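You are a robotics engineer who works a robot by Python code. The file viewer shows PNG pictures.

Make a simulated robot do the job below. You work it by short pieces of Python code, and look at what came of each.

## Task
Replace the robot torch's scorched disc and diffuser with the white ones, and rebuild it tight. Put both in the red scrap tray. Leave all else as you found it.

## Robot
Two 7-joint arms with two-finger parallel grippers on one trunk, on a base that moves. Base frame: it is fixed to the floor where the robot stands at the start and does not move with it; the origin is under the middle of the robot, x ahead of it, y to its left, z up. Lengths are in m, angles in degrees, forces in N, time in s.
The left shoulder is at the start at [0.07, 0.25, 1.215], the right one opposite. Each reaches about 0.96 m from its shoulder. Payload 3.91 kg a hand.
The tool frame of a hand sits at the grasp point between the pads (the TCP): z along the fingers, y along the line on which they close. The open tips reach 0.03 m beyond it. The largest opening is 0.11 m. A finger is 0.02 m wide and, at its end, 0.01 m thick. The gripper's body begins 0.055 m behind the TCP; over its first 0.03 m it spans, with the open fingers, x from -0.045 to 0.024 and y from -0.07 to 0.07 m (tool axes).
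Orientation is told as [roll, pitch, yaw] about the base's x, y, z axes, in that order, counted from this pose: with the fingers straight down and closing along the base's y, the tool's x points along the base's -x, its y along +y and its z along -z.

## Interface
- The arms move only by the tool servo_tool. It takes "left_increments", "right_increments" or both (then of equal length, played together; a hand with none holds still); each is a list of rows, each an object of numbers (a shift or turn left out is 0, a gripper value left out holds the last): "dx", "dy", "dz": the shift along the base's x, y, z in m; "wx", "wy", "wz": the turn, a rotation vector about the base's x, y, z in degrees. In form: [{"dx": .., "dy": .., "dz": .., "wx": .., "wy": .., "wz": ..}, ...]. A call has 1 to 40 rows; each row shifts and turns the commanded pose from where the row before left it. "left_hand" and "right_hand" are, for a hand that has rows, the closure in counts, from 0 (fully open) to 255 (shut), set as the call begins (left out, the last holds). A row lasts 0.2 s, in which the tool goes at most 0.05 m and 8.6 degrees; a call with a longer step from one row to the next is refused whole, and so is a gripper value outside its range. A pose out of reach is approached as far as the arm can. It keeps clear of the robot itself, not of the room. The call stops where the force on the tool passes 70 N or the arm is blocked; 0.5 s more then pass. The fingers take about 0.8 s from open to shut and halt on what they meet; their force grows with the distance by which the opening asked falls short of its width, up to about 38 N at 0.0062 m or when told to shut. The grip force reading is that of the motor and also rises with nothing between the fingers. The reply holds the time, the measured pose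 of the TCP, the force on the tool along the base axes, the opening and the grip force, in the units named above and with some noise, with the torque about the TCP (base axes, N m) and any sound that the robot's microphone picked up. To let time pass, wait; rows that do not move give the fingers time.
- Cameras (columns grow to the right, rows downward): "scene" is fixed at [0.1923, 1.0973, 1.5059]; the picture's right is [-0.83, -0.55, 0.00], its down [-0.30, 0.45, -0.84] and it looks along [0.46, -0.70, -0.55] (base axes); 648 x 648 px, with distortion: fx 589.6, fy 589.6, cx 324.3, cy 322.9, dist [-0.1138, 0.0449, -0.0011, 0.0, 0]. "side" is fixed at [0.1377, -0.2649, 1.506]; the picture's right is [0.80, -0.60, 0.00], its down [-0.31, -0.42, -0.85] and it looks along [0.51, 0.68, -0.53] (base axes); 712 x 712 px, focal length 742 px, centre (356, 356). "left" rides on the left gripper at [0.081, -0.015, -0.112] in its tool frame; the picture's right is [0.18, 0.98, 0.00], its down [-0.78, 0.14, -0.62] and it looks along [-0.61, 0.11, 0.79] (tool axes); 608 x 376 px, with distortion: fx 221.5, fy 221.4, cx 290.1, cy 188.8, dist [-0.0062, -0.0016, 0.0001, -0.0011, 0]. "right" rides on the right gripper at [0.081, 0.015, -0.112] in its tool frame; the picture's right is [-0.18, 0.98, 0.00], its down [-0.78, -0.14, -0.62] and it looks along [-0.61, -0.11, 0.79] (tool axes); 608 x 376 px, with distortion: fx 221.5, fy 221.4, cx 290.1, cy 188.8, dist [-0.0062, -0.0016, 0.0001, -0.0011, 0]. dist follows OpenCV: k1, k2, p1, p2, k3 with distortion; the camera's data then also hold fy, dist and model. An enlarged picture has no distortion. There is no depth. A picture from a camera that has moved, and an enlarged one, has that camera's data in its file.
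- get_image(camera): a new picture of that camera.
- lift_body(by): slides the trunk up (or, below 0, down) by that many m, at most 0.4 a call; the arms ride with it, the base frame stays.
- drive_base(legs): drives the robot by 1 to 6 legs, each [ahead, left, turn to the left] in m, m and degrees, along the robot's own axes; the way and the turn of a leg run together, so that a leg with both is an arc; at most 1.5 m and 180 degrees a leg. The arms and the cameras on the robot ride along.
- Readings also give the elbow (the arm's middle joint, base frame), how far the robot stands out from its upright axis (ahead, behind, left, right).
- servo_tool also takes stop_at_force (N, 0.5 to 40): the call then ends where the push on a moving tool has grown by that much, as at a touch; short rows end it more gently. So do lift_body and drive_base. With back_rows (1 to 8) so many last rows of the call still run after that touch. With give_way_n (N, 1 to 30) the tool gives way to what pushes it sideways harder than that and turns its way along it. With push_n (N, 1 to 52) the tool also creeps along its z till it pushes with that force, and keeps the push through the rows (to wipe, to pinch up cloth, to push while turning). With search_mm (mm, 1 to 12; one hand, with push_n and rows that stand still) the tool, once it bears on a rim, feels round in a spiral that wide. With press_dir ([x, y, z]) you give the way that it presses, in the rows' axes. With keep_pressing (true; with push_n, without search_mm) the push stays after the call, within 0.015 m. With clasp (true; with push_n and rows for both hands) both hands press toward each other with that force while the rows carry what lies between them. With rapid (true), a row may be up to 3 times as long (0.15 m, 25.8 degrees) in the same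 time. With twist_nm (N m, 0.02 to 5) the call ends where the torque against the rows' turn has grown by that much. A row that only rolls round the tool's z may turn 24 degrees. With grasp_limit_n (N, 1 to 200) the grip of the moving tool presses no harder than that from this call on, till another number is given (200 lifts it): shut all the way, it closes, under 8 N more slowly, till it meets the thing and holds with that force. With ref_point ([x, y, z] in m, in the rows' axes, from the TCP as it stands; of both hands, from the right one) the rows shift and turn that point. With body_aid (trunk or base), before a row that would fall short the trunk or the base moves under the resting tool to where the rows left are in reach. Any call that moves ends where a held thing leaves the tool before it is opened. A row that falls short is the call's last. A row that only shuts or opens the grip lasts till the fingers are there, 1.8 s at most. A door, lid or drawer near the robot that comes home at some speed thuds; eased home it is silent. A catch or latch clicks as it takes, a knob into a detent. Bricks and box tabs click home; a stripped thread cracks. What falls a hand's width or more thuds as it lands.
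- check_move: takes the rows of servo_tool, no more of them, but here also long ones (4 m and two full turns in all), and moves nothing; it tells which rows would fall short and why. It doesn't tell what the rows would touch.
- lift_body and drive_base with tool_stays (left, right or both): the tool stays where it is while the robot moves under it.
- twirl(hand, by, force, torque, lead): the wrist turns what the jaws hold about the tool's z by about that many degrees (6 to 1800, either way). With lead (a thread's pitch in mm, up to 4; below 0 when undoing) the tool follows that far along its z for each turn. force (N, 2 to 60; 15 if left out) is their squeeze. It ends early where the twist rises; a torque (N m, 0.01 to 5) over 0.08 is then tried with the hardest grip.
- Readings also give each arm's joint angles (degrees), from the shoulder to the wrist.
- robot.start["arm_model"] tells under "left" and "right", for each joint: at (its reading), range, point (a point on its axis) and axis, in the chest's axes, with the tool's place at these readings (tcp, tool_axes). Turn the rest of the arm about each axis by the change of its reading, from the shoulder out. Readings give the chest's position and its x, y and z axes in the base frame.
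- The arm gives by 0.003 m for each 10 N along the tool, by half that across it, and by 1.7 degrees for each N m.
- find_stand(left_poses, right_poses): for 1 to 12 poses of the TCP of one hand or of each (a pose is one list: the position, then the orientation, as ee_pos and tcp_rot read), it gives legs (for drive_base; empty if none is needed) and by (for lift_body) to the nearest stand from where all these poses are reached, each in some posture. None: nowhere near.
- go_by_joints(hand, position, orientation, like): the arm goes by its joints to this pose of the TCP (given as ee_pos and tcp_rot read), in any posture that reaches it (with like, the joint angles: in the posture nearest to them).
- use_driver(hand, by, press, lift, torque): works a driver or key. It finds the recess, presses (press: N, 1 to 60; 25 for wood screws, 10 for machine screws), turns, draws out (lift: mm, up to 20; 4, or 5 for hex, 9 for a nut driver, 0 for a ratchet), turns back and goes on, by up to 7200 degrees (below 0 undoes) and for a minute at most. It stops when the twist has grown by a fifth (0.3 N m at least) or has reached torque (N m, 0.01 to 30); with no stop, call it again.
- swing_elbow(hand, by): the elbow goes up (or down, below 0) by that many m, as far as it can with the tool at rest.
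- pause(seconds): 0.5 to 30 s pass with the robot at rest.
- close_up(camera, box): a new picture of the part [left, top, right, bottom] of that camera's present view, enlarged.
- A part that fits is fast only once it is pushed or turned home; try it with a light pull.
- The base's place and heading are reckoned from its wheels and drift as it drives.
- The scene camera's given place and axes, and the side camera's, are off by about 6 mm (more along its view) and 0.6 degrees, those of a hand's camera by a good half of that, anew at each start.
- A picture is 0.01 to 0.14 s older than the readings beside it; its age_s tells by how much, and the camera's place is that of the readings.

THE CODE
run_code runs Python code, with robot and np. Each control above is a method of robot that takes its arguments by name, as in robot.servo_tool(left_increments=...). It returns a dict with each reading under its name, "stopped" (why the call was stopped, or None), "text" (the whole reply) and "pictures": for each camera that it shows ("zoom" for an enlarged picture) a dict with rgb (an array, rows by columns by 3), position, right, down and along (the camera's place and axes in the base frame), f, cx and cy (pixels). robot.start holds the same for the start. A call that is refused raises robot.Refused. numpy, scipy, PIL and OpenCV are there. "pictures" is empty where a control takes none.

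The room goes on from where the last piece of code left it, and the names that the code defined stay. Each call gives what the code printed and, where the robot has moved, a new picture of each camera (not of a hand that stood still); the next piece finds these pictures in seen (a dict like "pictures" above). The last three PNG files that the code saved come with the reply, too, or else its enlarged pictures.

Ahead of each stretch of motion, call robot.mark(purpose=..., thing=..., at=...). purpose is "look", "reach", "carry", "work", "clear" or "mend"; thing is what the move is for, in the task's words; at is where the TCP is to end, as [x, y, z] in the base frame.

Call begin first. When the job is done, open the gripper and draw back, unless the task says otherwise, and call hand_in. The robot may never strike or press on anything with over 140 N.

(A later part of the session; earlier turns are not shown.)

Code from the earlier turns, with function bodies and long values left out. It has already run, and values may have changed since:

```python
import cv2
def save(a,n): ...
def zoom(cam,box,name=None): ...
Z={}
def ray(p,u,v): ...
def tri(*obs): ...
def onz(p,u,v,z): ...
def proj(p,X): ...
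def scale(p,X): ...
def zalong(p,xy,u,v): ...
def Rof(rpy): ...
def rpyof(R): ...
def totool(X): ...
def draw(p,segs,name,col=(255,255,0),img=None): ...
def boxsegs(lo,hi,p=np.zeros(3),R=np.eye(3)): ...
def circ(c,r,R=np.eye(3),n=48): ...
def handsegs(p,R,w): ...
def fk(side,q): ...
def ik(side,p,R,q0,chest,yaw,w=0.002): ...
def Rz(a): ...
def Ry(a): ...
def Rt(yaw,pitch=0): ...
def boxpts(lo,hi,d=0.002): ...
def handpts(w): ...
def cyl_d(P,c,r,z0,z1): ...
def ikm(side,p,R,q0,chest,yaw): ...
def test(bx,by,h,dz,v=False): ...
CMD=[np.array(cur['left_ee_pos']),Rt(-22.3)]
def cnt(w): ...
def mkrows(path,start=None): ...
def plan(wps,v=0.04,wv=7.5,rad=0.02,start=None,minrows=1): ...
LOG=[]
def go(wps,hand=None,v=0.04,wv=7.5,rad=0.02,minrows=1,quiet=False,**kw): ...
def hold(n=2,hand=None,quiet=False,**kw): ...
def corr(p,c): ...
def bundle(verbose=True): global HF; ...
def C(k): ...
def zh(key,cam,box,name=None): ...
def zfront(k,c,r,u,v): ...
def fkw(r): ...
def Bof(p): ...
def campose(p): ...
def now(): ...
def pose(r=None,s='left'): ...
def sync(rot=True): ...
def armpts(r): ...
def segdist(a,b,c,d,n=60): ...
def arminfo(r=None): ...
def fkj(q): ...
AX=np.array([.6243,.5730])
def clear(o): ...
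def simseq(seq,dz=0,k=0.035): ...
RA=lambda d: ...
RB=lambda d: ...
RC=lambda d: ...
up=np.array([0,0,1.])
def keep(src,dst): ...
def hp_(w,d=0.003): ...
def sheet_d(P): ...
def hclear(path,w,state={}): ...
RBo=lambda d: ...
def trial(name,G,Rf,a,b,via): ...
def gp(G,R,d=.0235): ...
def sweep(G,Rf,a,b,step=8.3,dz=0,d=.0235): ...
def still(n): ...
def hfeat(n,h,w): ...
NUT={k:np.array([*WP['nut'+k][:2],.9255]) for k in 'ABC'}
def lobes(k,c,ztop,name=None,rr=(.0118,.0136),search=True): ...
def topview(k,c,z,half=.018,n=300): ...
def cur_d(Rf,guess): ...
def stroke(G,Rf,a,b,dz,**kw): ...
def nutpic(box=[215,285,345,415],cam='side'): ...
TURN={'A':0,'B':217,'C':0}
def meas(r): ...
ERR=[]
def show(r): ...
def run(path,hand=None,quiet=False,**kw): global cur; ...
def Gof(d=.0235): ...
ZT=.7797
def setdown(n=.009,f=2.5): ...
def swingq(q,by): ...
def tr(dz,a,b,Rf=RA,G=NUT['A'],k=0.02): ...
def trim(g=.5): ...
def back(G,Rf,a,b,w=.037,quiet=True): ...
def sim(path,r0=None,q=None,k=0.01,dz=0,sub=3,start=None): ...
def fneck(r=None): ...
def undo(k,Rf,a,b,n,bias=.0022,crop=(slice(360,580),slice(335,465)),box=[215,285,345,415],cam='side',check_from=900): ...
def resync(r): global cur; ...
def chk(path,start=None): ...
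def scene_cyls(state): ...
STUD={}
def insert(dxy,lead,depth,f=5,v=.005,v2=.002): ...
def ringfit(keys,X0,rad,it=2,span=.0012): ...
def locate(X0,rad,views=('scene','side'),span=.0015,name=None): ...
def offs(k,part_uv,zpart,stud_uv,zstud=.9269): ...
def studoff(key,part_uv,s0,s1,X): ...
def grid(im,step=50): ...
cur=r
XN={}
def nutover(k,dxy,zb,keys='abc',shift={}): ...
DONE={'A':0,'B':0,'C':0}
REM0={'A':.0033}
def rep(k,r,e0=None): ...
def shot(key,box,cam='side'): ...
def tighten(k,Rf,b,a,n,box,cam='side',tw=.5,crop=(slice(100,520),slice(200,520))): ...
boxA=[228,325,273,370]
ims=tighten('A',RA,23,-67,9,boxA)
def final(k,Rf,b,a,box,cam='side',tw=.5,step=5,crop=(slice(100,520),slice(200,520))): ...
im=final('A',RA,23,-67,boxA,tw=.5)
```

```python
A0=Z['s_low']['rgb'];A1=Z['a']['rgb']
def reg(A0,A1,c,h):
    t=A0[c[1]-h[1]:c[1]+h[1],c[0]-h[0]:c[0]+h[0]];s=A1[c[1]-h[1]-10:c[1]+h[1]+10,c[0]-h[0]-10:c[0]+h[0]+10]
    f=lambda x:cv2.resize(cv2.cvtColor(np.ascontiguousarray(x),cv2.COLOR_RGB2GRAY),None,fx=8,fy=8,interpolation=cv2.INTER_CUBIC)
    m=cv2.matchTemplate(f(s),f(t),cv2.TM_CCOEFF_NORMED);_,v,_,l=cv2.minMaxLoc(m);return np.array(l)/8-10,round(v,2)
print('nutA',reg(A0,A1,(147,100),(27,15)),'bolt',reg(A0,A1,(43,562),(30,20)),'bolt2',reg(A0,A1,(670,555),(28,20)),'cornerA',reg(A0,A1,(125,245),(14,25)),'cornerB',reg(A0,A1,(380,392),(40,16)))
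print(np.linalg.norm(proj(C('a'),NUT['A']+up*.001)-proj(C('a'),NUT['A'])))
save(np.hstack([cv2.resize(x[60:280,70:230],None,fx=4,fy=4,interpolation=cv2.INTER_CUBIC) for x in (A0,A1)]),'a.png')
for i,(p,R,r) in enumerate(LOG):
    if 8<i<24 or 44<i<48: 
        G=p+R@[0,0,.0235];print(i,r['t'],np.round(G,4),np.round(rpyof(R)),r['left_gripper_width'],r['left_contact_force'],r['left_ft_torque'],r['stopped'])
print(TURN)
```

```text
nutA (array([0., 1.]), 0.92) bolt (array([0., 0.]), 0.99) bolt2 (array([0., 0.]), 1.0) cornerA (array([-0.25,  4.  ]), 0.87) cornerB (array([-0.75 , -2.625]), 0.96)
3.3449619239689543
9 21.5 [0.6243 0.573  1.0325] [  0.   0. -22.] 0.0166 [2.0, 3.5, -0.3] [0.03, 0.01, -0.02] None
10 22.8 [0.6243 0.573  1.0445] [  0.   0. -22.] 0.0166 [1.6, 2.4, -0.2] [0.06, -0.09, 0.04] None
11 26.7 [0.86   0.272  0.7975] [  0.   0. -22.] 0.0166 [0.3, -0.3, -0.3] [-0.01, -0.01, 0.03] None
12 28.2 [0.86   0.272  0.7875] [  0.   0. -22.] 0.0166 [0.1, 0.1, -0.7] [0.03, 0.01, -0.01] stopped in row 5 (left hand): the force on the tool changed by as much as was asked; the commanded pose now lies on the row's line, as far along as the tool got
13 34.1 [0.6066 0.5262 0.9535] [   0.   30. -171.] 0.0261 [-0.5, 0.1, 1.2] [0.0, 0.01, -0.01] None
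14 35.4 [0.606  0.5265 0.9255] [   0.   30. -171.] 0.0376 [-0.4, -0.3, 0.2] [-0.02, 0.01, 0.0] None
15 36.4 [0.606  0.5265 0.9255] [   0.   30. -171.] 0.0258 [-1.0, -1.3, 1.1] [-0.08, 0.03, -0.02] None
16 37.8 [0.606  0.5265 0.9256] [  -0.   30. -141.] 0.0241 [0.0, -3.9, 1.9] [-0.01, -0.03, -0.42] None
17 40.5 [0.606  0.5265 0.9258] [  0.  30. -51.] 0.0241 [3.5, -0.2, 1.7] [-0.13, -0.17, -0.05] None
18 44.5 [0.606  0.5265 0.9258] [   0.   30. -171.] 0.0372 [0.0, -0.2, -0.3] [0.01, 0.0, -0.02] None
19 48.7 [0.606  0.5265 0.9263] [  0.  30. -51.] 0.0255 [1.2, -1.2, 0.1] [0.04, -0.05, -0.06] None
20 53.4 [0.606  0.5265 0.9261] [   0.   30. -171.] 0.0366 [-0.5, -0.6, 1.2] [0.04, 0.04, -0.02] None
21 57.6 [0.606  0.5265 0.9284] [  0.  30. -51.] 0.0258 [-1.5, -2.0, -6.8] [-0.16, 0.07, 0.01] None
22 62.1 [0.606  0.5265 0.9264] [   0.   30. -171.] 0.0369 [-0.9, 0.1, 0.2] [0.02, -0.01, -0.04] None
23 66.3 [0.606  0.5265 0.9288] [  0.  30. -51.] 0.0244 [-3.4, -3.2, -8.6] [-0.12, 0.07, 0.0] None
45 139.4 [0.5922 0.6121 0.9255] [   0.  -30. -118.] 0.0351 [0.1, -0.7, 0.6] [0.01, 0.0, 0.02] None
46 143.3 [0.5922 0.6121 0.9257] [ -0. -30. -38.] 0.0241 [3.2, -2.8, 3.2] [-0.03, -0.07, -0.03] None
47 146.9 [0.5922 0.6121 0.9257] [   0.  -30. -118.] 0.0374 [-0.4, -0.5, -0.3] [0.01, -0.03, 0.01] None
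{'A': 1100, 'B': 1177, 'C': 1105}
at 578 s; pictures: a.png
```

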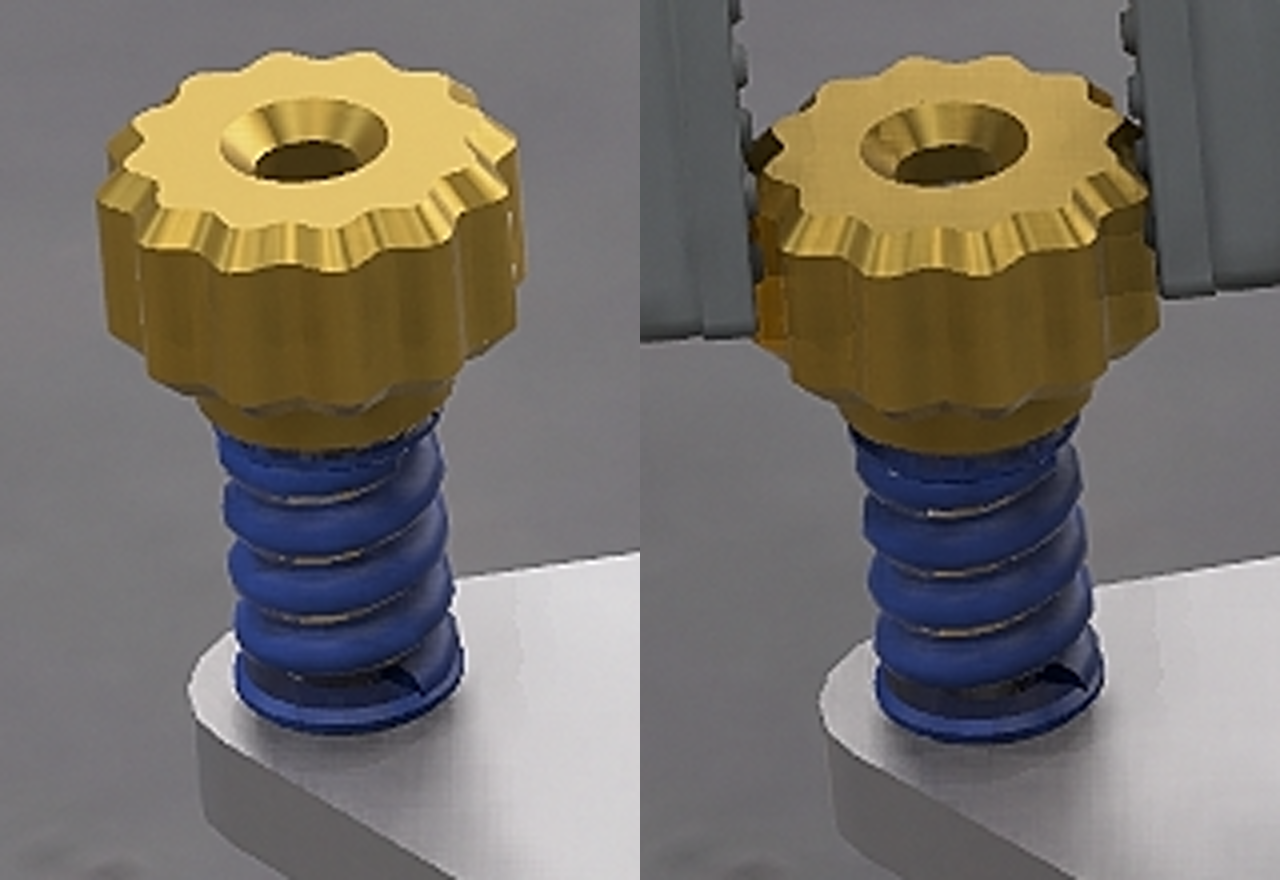

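```python
GC=np.array([XN['C'][0],XN['C'][1],ZT+.0145])
SA={'skip':'BC','studs':True,'extra':[('noz',(0.701,0.389),.0135,.78,.834),('sprC',STUD['C'],.0075,.89,.913),('sprB',STUD['B'],.0075,.89,.913),('plate',AX,.062,.88,.89)]}
G=NUT['A'];pre=sweep(G,RA,-67,28)
GHC=np.array([*STUD['C'][:2],.9269+.0135+.005])
for d in (-30,-15,0,15,30,45,60,75):
    Rg=RC(d);yw=9+d
    p1=plan([gp(G+[-.012,.008,.03],RA(28)),gp([.585,.70,.95],Rt((-23+yw)/2,-5)),gp(GC+up*.08,Rt(yw,26)),gp(GC+up*.03,Rg),gp(GC,Rg)],v=.035,wv=7,start=pre[-1])
    p2=plan([gp(GC+up*.08+[.005,-.005,0],Rg),gp([.67,.65,.955],RC((d+70)/2)),gp(GHC+up*.012,RC(70)),gp(GHC,RC(70))],v=.035,wv=7,start=p1[-1])
    o=sim(pre+p1+p2)
    n=len(pre)+len(p1)
    print(d,len(p1),len(p2),hclear(p1[3:],.039,SA),hclear(p2,.025,SA),clear(o)[:3],np.round(o[n-1][0]),np.round(o[-1][0]))
    sub=pre[2::3]+[pre[-1]]+p1+p2
    t=robot.check_move(left_increments=mkrows(sub if len(sub)<=40 else sub[1::2]+[sub[-1]]))['text'];print('   ',t[:300])
```

```text
-30 13 19 (0.0077, 'body', 'plate', 8.0) (0.0066, 'body', 'plate', 0.5) ((np.float64(0.023), 'fore', 'neck', 24), 'margin 20', 'err 0.0') [ 32.  72. -74.  52.  91. -77. -21.] [ 28.  93. -64.  76. 136. -64.  64.]
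    every row is in reach
-15 13 16 (0.0167, 'body', 'plate', 8.5) (0.0129, 'fing', 'studC', 15.0) ((np.float64(0.034), 'fore', 'neck', 24), 'margin 22', 'err 0.0') [ 31.  70. -71.  44.  97. -80. -15.] [ 27.  93. -64.  76. 136. -64.  64.]
    every row is in reach
0 14 14 (0.0202, 'fing', 'nutA', 0.0) (0.0129, 'fing', 'studC', 13.0) ((np.float64(0.044), 'fore', 'neck', 25), 'margin 24', 'err 0.0') [ 30.  68. -68.  37. 103. -83.  -8.] [ 26.  93. -62.  76. 136. -64.  64.]
    every row is in reach
15 15 12 (0.0192, 'fing', 'nutA', 0.0) (0.0129, 'fing', 'studC', 11.0) ((np.float64(0.055), 'fore', 'neck', 26), 'margin 25', 'err 0.0') [ 29.  67. -66.  30. 109. -85.  -1.] [ 24.  93. -61.  76. 136. -64.  64.]
    every row is in reach
30 17 10 (0.0186, 'fing', 'nutA', 0.0) (0.0129, 'fing', 'studC', 9.0) ((np.float64(0.068), 'fore', 'neck', 28), 'margin 24', 'err 0.0') [ 27.  66. -64.  26. 117. -86.   7.] [ 23.  93. -60.  76. 136. -64.  64.]
    every row is in reach
45 18 9 (0.0171, 'fing', 'nutA', 0.0) (0.0129, 'fing', 'studC', 8.0) ((np.float64(0.08), 'fore', 'neck', 38), 'margin 24', 'err 0.0') [ 24.  68. -63.  27. 126. -84.  17.] [ 20.  93. -58.  76. 137. -64.  64.]
    every row is in reach
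60 20 9 (0.016, 'fing', 'nutA', 0.0) (0.0129, 'fing', 'studC', 8.0) ((np.float64(0.08), 'fore', 'neck', 40), 'margin 23', 'err 0.0') [ 18.  71. -62.  31. 137. -79.  28.] [ 18.  93. -55.  76. 137. -64.  64.]
    every row is in reach
75 22 9 (0.0156, 'fing', 'nutA', 0.5) (0.0129, 'fing', 'studC', 8.0) ((np.float64(0.08), 'fore', 'neck', 42), 'margin 12', 'err 0.0') [ 12.  74. -62.  37. 149. -71.  38.] [ 14.  93. -52.  76. 137. -64.  64.]
    every row is in reach
at 578 s; pictures: scene, side
```

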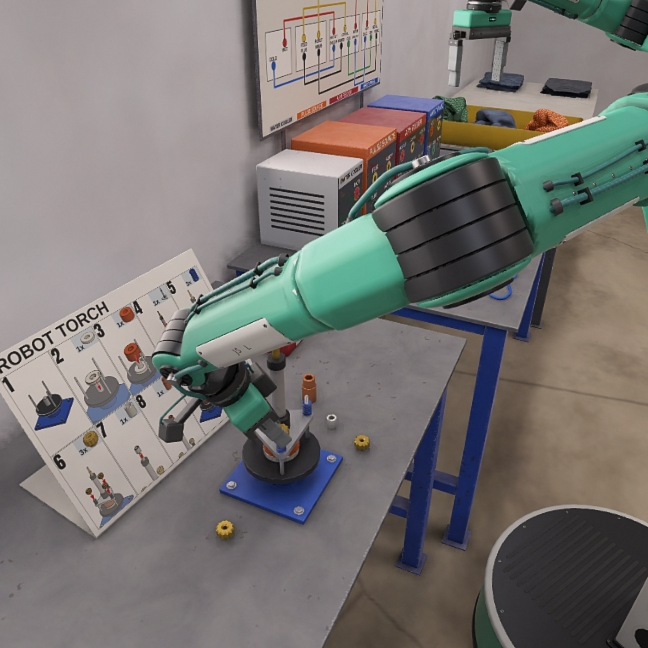

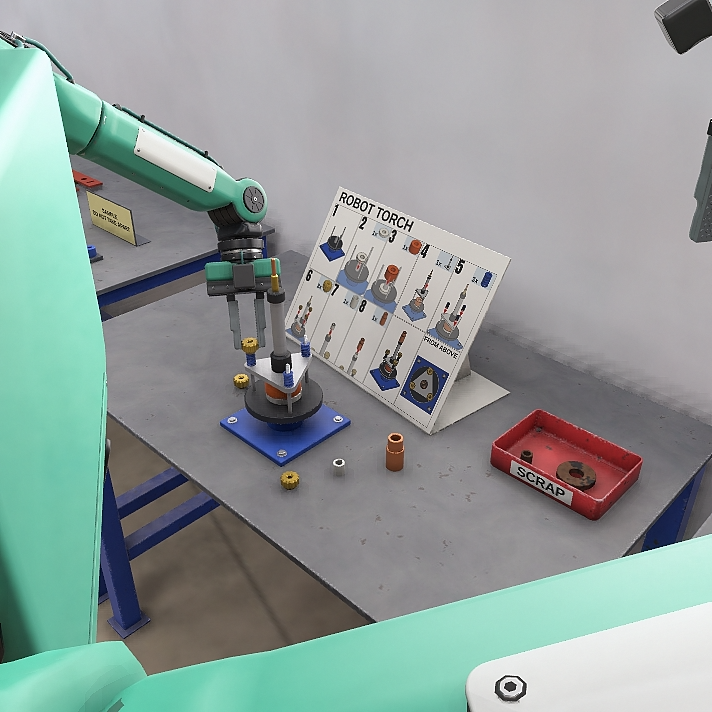

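```python
robot.mark(purpose='mend',thing='front-left nut',at=list(gp(NUT['A'],RA(28))[0]))
trim(.3);G=Gof()
r=run(sweep(G,RA,-67,28,dz=.0005),quiet=True);DONE['A']-=95;rep('A',r)
robot.mark(purpose='clear',thing='front-left nut',at=list(gp(G+[-.012,.008,.03],RA(28))[0]))
hold(2,hand=cnt(.040),quiet=True);print(cur['left_gripper_width'])
d=10;Rg=RC(d);yw=9+d
robot.mark(purpose='reach',thing='rear nut',at=list(gp(GC,Rg)[0]))
p1=plan([gp(G+[-.012,.008,.03],RA(28)),gp([.585,.70,.95],Rt((-23+yw)/2,-5)),gp(GC+up*.08,Rt(yw,26)),gp(GC+up*.03,Rg),gp(GC,Rg)],v=.035,wv=7)
o=sim(p1);print(hclear(p1,.039,SA),clear(o));chk(p1)
r=run(p1);arminfo()
zh('a','side',[225,325,345,445]);zh('b','scene',[190,490,260,560]);zh('c','left',[240,110,360,210])
for k in 'abc': save(Z[k]['rgb'],k+'.png')
print('nutA',reg(A0,Z['a']['rgb'],(147,100),(27,15)),'cornerA',reg(A0,Z['a']['rgb'],(125,245),(14,25)),'cornerB',reg(A0,Z['a']['rgb'],(380,392),(40,16)))
```

```text
turned 1075 t 580.5 F [-1.1, -2.0, 1.1] T [-0.02, -0.02, -0.01] w 0.0243 err None [-2.3 -0.4 -0.1] q [  49.  111. -104.  108.  112.   -6.  -28.] 0.162
0.04
(0.0056, 'fing', 'nutA', 0.0) ((np.float64(0.049), 'fore', 'neck', 14), 'margin 29', 'err 0.0', 'end q', array([ 33,  67, -73,  31, 111, -84,  -5]), array([0.45, 0.61, 1.19]))
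every row is in reach
t 584.6 pos [0.6325 0.7189 0.8134] rpy [ 0.3 30.  19.2] err [-2.   0.6 -1.2] [0.2 0.1 0.1] F [-0.3, 0.5, -0.3] T [-0.01, -0.04, 0.0] w 0.04 g 0.1
q [31.0, 68.3, -71.4, 34.2, 110.5, -83.3, -3.1] elbow [0.4492, 0.6145, 1.1934] chest z 1.3317 forearm-neck 0.115
nutA (array([0.125, 0.25 ]), 0.58) cornerA (array([1., 2.]), 0.84) cornerB (array([-1.125, -0.125]), 0.97)
at 585 s; pictures: scene, left, side, a.png, b.png, c.png
```

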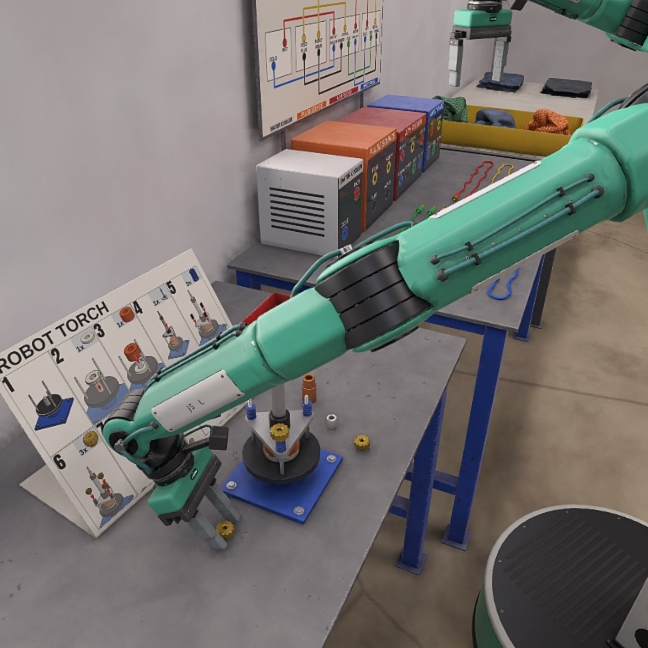

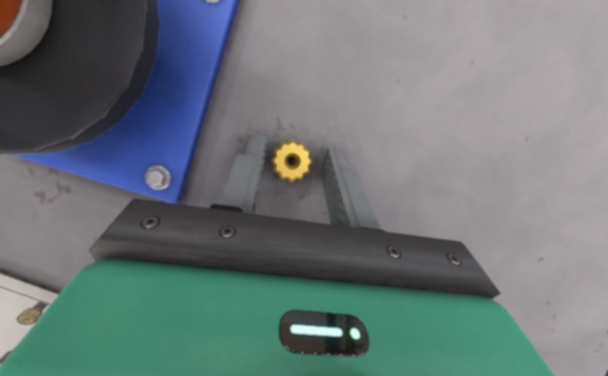

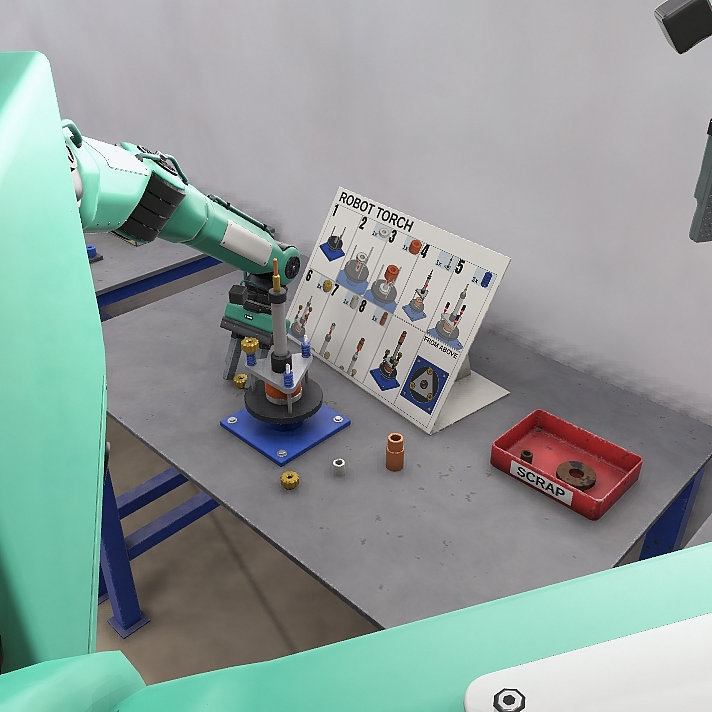

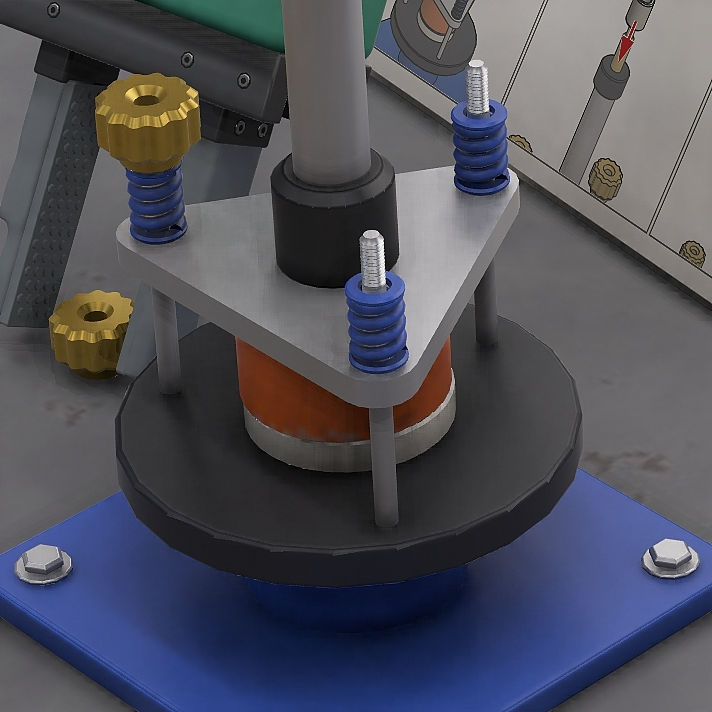

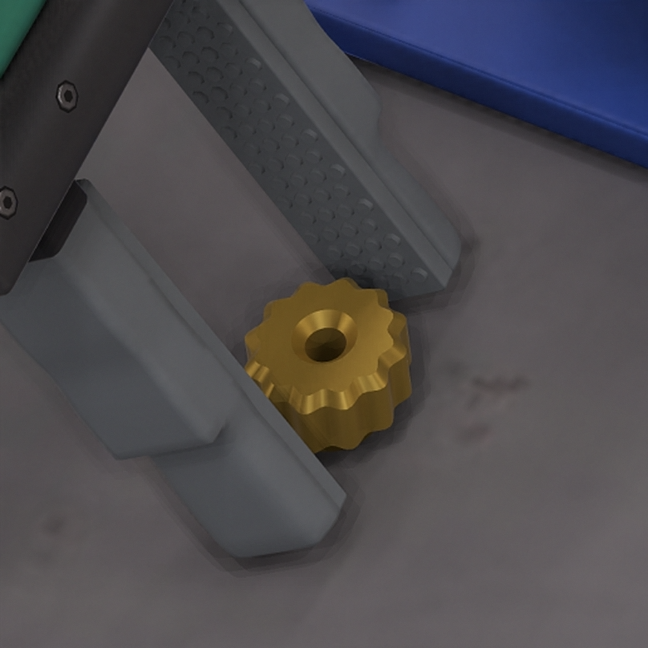

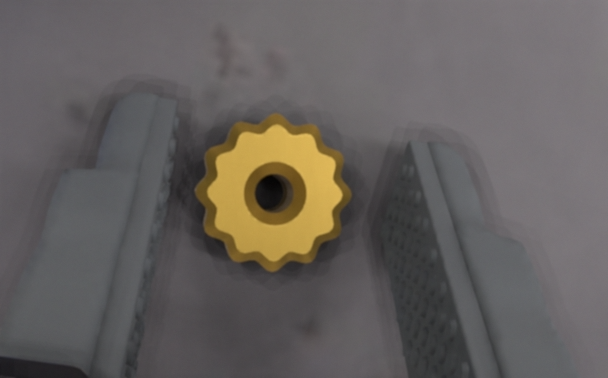

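```python
CMD[0]=CMD[0]+np.array([-.0013,.0003,-.0007])
r=run([gp(GC,Rg)]*3,hand=255)
if r['left_finger_force']<30: r=hold(2)
assert r['left_finger_force']>30 and .022<r['left_gripper_width']<.028
bC=65
robot.mark(purpose='carry',thing='rear nut',at=list(gp(NUT['C']+up*.003,RC(bC))[0]))
p2=plan([gp(GC+up*.085+[.005,-.005,0],RC(20)),gp([.67,.65,.96],RC(45)),gp(GHC+up*.014,RC(bC)),gp(GHC,RC(bC))],v=.035,wv=7)
o=sim(p2);print(hclear(p2,.025,SA),clear(o));chk(p2)
r=run(p2);arminfo()
zh('a','side',[282,310,327,355]);zh('b','scene',[226,372,276,422]);zh('c','left',[266,132,326,192])
for k in 'abc': save(grid(Z[k]['rgb']),k+'.png')
```

```text
t 585.9 pos [0.6341 0.7182 0.8141] rpy [ 0.4 30.1 19.2] err [-0.4 -0.  -0.4] [ 0.3  0.2 -0. ] F [-0.2, -0.4, 0.4] T [0.0, -0.01, -0.01] w 0.0243 g 38.0
(0.0129, 'fing', 'studC', 10.0) ((np.float64(0.06), 'fore', 'neck', 0), 'margin 27', 'err 0.0', 'end q', array([ 29,  91, -64,  74, 133, -68,  61]), array([0.39, 0.68, 1.33]))
every row is in reach
t 588.5 pos [0.6755 0.5918 0.9654] rpy [ 0.2 30.2 73.9] err [-1.3 -0.5 -0.4] [-0.1  0.2 -0.2] F [-0.5, -1.3, -1.4] T [0.03, -0.03, 0.0] w 0.0243 g 38.2
q [34.3, 91.9, -69.2, 75.4, 133.5, -67.9, 61.4] elbow [0.3851, 0.6796, 1.3313] chest z 1.3315 forearm-neck 0.142
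at 589 s; pictures: scene, left, side, a.png, b.png, c.png
```

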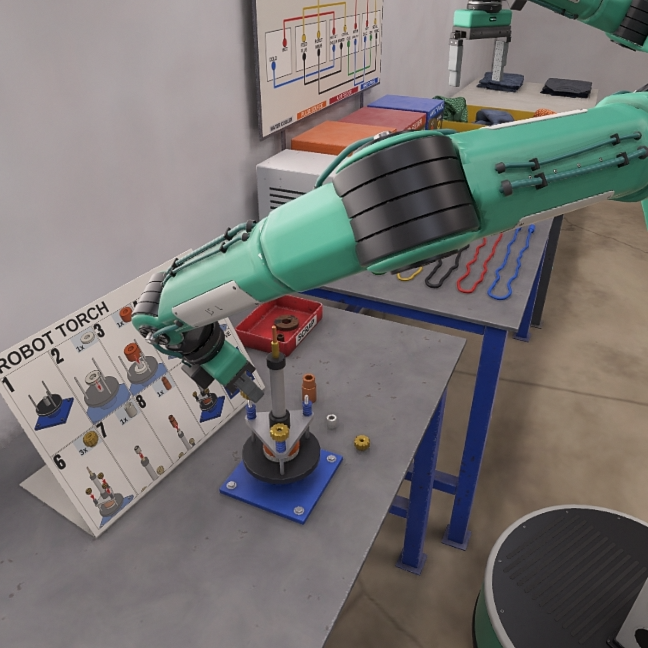

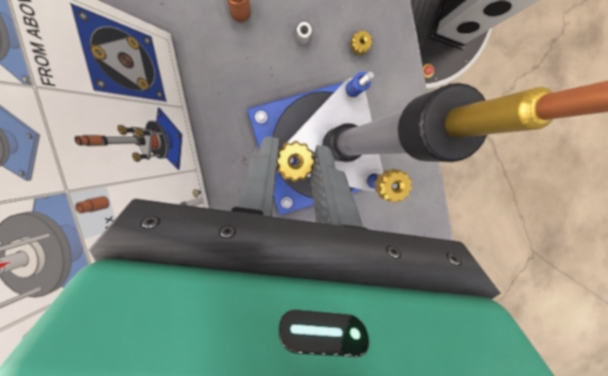

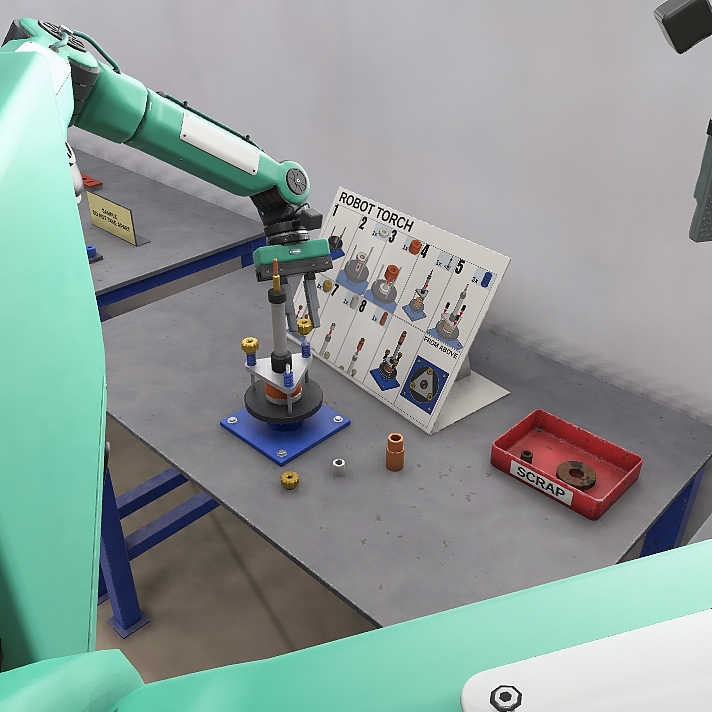

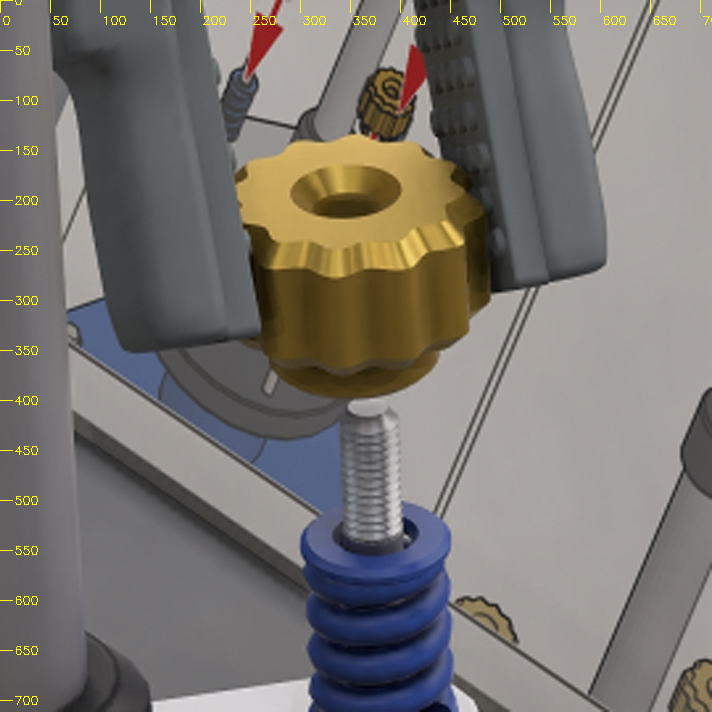

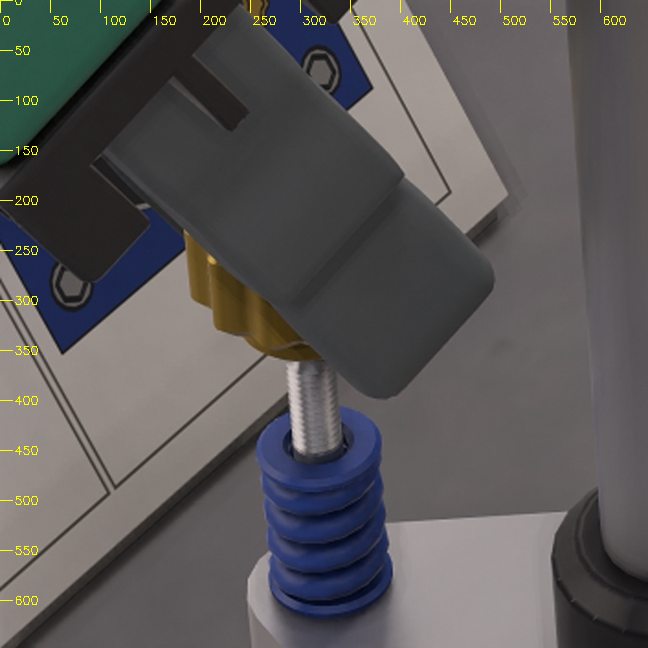

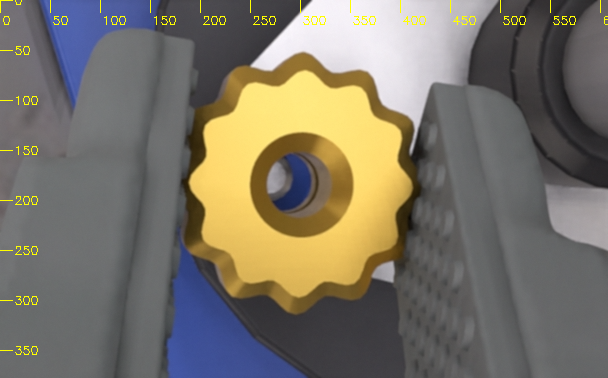

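```python
Ja,da=studoff('a',(346,191),(367,407),(373,545),STUD['C']+up*.024);print(Ja,da,da/np.linalg.norm(Ja))
print(np.linalg.norm(proj(C('a'),STUD['C']+up*.024)-proj(C('a'),STUD['C'])))
o,a_,b_=offs('c',(302,185),.951,(269,178));print(o,a_,b_,'side predicts',Ja@o)
ims=nutover('C',o,.932,shift={'a':(367,407),'c':(269,178)})
for k,im in zip('abc',ims): save(im,k+'.png')
```

```text
[ 8.6763 -5.5196] -11.597738881773953 -1.1278320291916648
213.49152024037718
[-1.1956  0.5483] [0.6719 0.5823 0.951 ] [0.6731 0.5817 0.9269] side predicts -13.400313761555207
at 589 s; pictures: a.png, b.png, c.png
```

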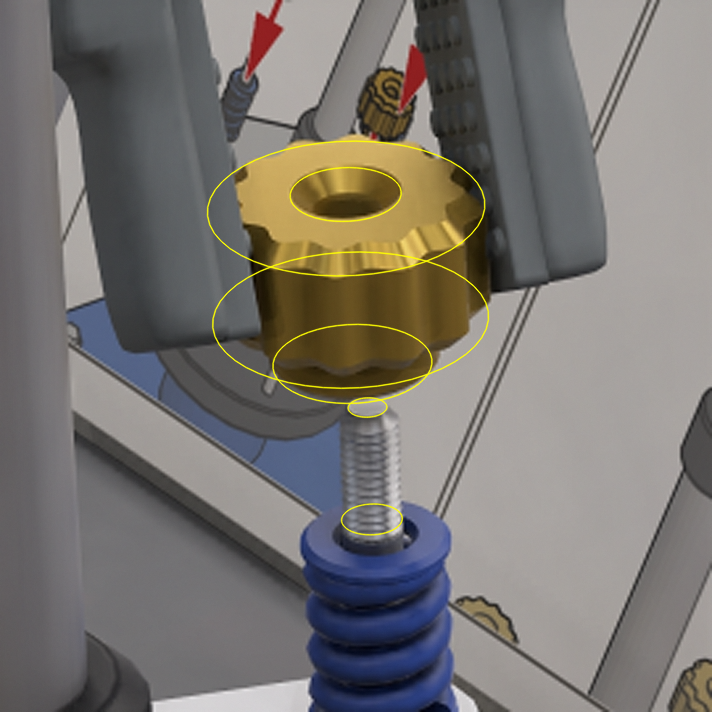

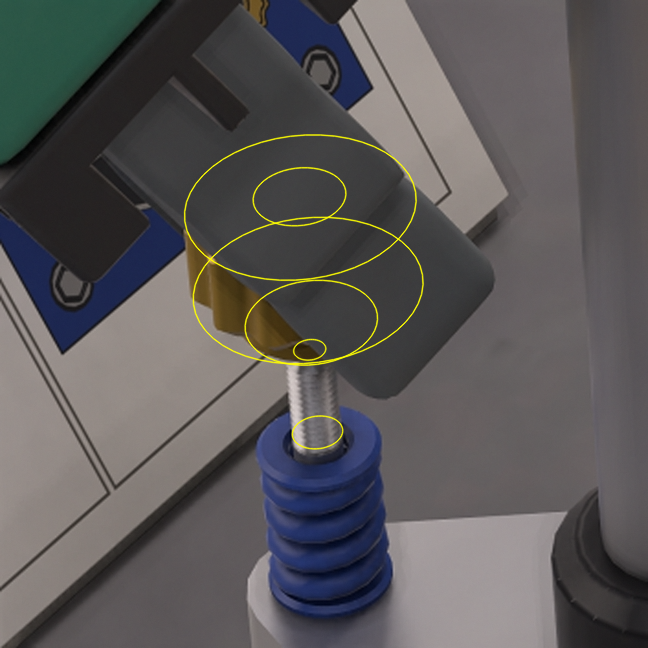

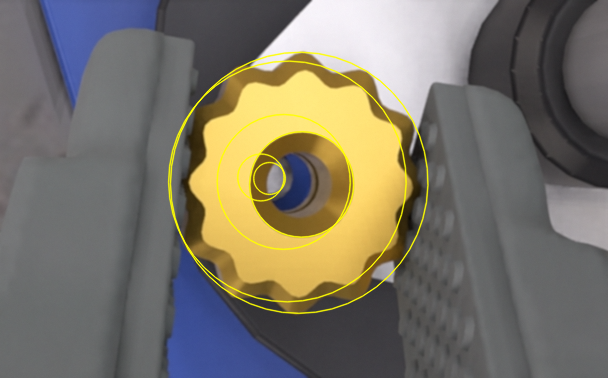

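```python
z0=CMD[0][2]
r=insert([.0010,-.0005],.004,.017,f=5,v=.004)
print(z0-CMD[0][2],Gof())
boxC=[282,318,327,363]
zh('a','side',boxC);zh('c','left',[266,132,326,192])
for k in 'ac': save(grid(Z[k]['rgb']),k+'.png')
G=Gof();s1=sweep(G,RC,65,-55);o=sim(s1+sweep(NUT['C'],RC,-55,65)+sweep(NUT['C'],RC,65,-55));print(hclear(s1,.037,{**SA,'extra':SA['extra'][:1]}),clear(o));chk(s1)
```

```text
t 590.8 pos [0.677  0.5909 0.9483] rpy [ 0.2 30.2 73.9] err [-0.8 -0.9 -0. ] [-0.2  0.2 -0.2] F [1.0, -2.4, 1.8] T [0.02, 0.08, 0.0] w 0.0243 g 37.9
    ["stopped in row 9 (left hand): the force on the tool changed by as much as was asked; the commanded pose now lies on the row's line, as far along as the tool got"]
0.017449999999999966 [0.6745 0.5806 0.9279]
(0.0118, 'fing', 'neck', 0.0) ((np.float64(0.029), 'fore', 'neck', 42), 'margin 16', 'err 0.1', 'end q', array([ 35,  78, -58,  84,  72, -96, -17]), array([0.44, 0.64, 1.26]))
every row is in reach
at 591 s; pictures: scene, left, side, a.png, c.png
```

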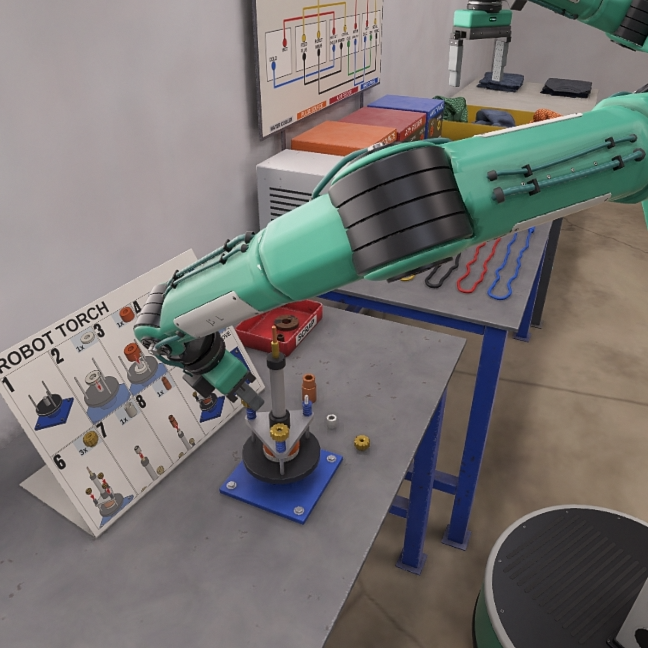

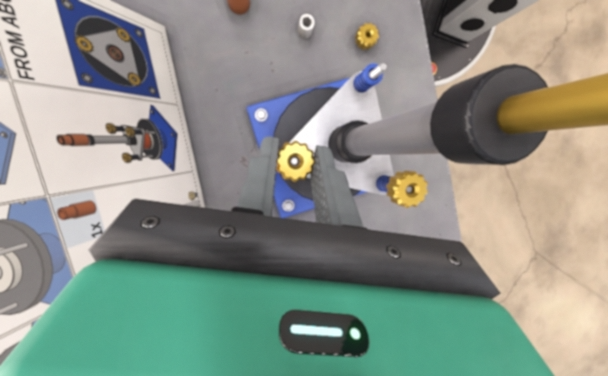

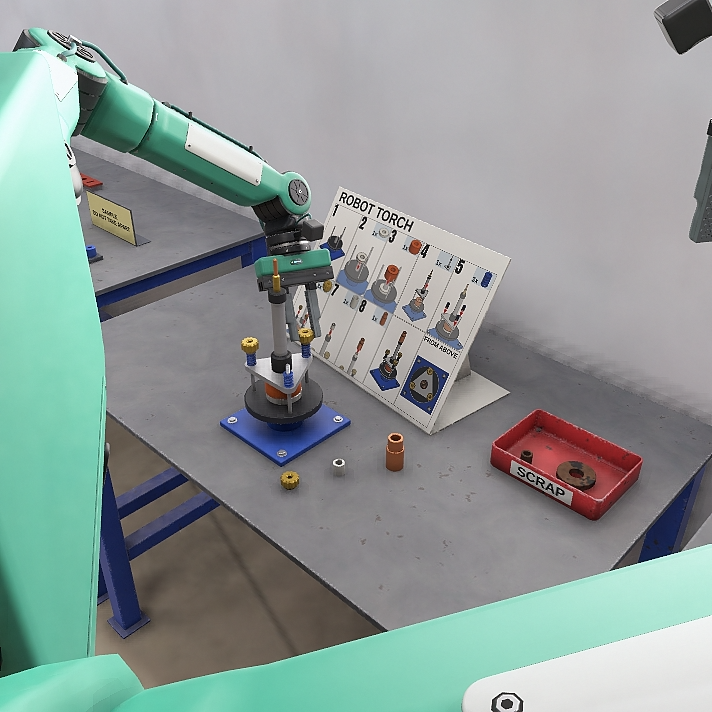

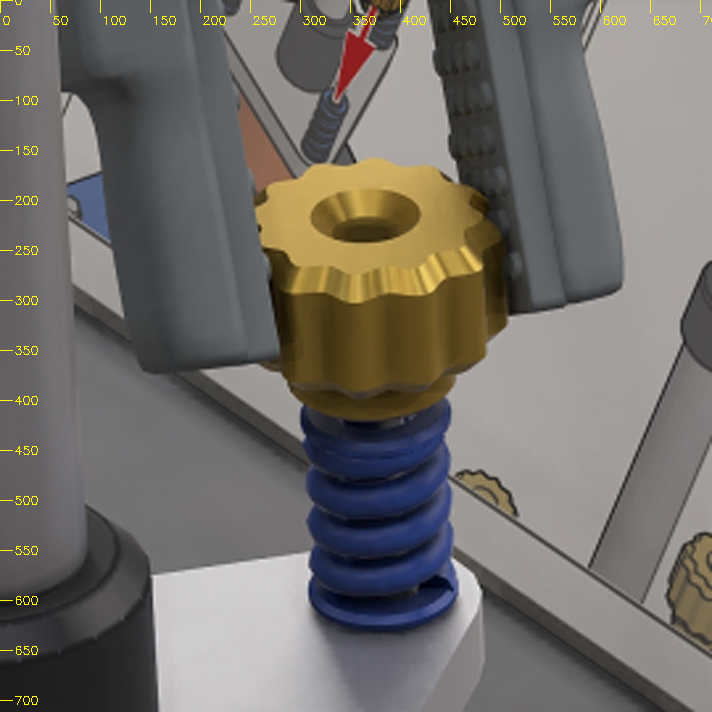

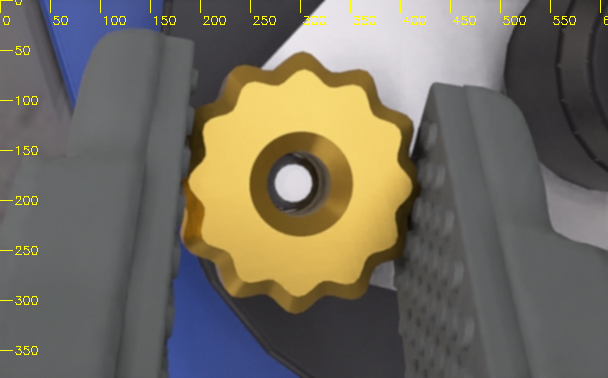

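```python
robot.mark(purpose='work',thing='rear nut',at=list(gp(NUT['C'],RC(-55))[0]))
REM0['C']=.0031
G=Gof()+[0,-.0002,-.0002]
r=run([gp(G,RC(65))]+sweep(G,RC,65,-55,dz=-.0007,step=8.4),twist_nm=.3,quiet=True);DONE['C']+=120;rep('C',r)
boxCs=[226,378,276,428];cropC=(slice(100,520),slice(150,470))
ims=[shot('nC120',boxCs,'scene')[cropC]]
if not r['stopped'] and fneck()>.082: ims+=tighten('C',RC,65,-55,2,boxCs,'scene',crop=cropC)
save(grid(np.hstack(ims)),'a.png')
```

```text
turned 120 t 594.4 F [-6.6, 1.8, -1.3] T [0.21, -0.01, 0.07] w 0.0243 err None [-2.   1.4  1.1] q [ 45.  79. -70.  85.  75. -94. -16.] 0.099
turned 240 t 603.4 F [2.7, -2.1, -0.1] T [-0.02, -0.06, 0.04] w 0.0257 err [-1.1 -1.3  1.1] [ 1.  -1.1  1.8] q [ 43.  79. -68.  86.  74. -94. -16.] 0.099
turned 360 t 611.5 F [1.6, -1.1, -0.5] T [0.01, -0.05, 0.03] w 0.0255 err [0.1 1.2 1.3] [0.6 0.2 2. ] q [ 42.  79. -66.  86.  74. -94. -16.] 0.099
at 611 s; pictures: scene, left, side, a.png
```

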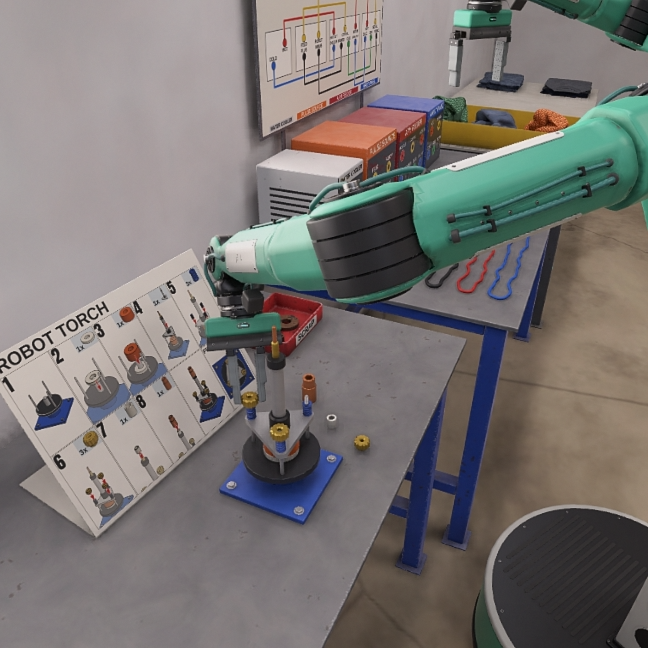

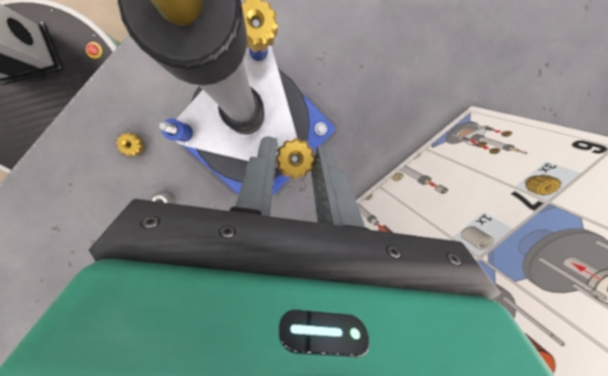

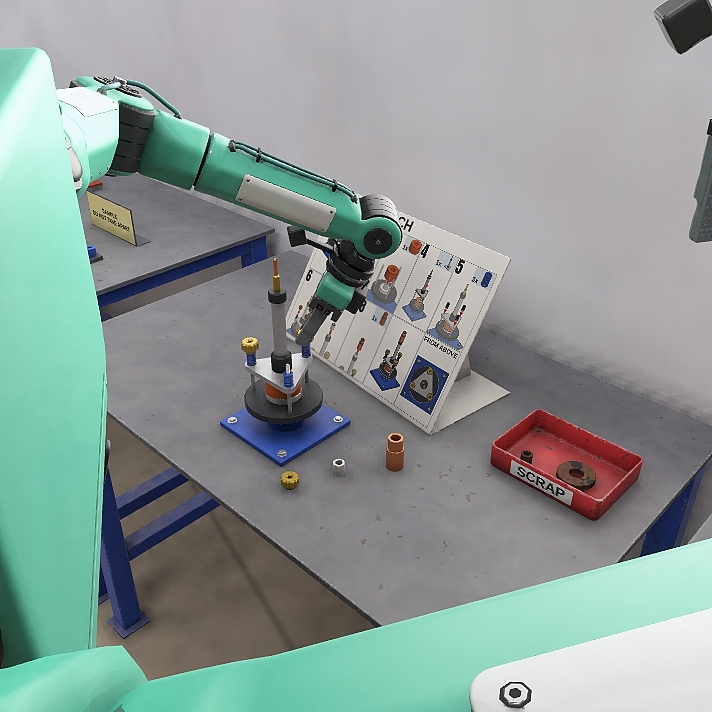

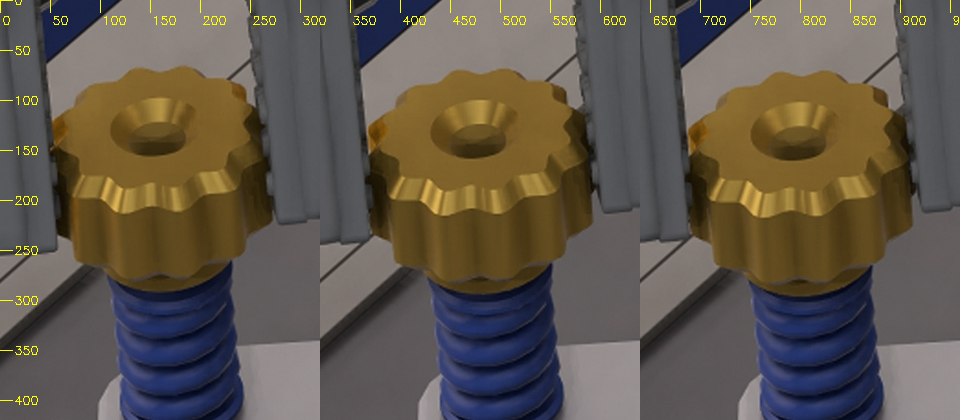

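```python
ims=tighten('C',RC,65,-55,5,boxCs,'scene',crop=cropC)
save(grid(np.hstack(ims[-4:])),'a.png')
zh('b','scene',[225,380,335,490]);B0=Z['c_low']['rgb'];B1=Z['b']['rgb']
print('nutC',reg(B0,B1,(150,102),(24,17)),'nutA',reg(B0,B1,(324,290),(26,19)),'bolt',reg(B0,B1,(42,615),(28,20)),np.linalg.norm(proj(C('b'),NUT['C']+up*.001)-proj(C('b'),NUT['C'])))
save(np.hstack([B0,B1]),'b.png')
```

```text
turned 480 t 620.0 F [1.8, 0.3, -0.1] T [-0.04, 0.02, 0.0] w 0.0239 err [-0.4  0.4  0.9] [-0.4 -0.   2.2] q [ 42.  79. -67.  86.  74. -94. -16.] 0.099
turned 600 t 628.1 F [-1.1, -0.8, 1.9] T [-0.01, 0.02, -0.01] w 0.0255 err [-0.3 -0.5  1.4] [0.7 0.3 2.2] q [ 41.  79. -65.  85.  74. -94. -16.] 0.099
turned 720 t 636.0 F [-0.7, -3.6, -0.4] T [-0.01, 0.01, 0.07] w 0.0257 err [-1.  -0.7  2.6] [ 0.4 -0.1  2.8] q [ 42.  79. -66.  85.  74. -94. -17.] 0.097
turned 840 t 644.1 F [4.1, -2.2, 0.6] T [0.06, 0.03, 0.01] w 0.0244 err [0.4 0.8 2.4] [ 1.3 -0.1  2.5] q [ 42.  79. -67.  86.  74. -94. -16.] 0.099
turned 960 t 653.0 F [-1.2, 1.3, 0.6] T [0.02, -0.08, 0.02] w 0.0258 err [-0.5 -0.2  1. ] [ 0.5 -0.5  1.7] q [ 40.  79. -64.  86.  73. -95. -16.] 0.097
nutC (array([-0.125, -0.75 ]), 0.84) nutA (array([0.   , 0.125]), 0.98) bolt (array([0., 0.]), 1.0) 2.9466139281606964
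at 653 s; pictures: scene, side, a.png, b.png
```

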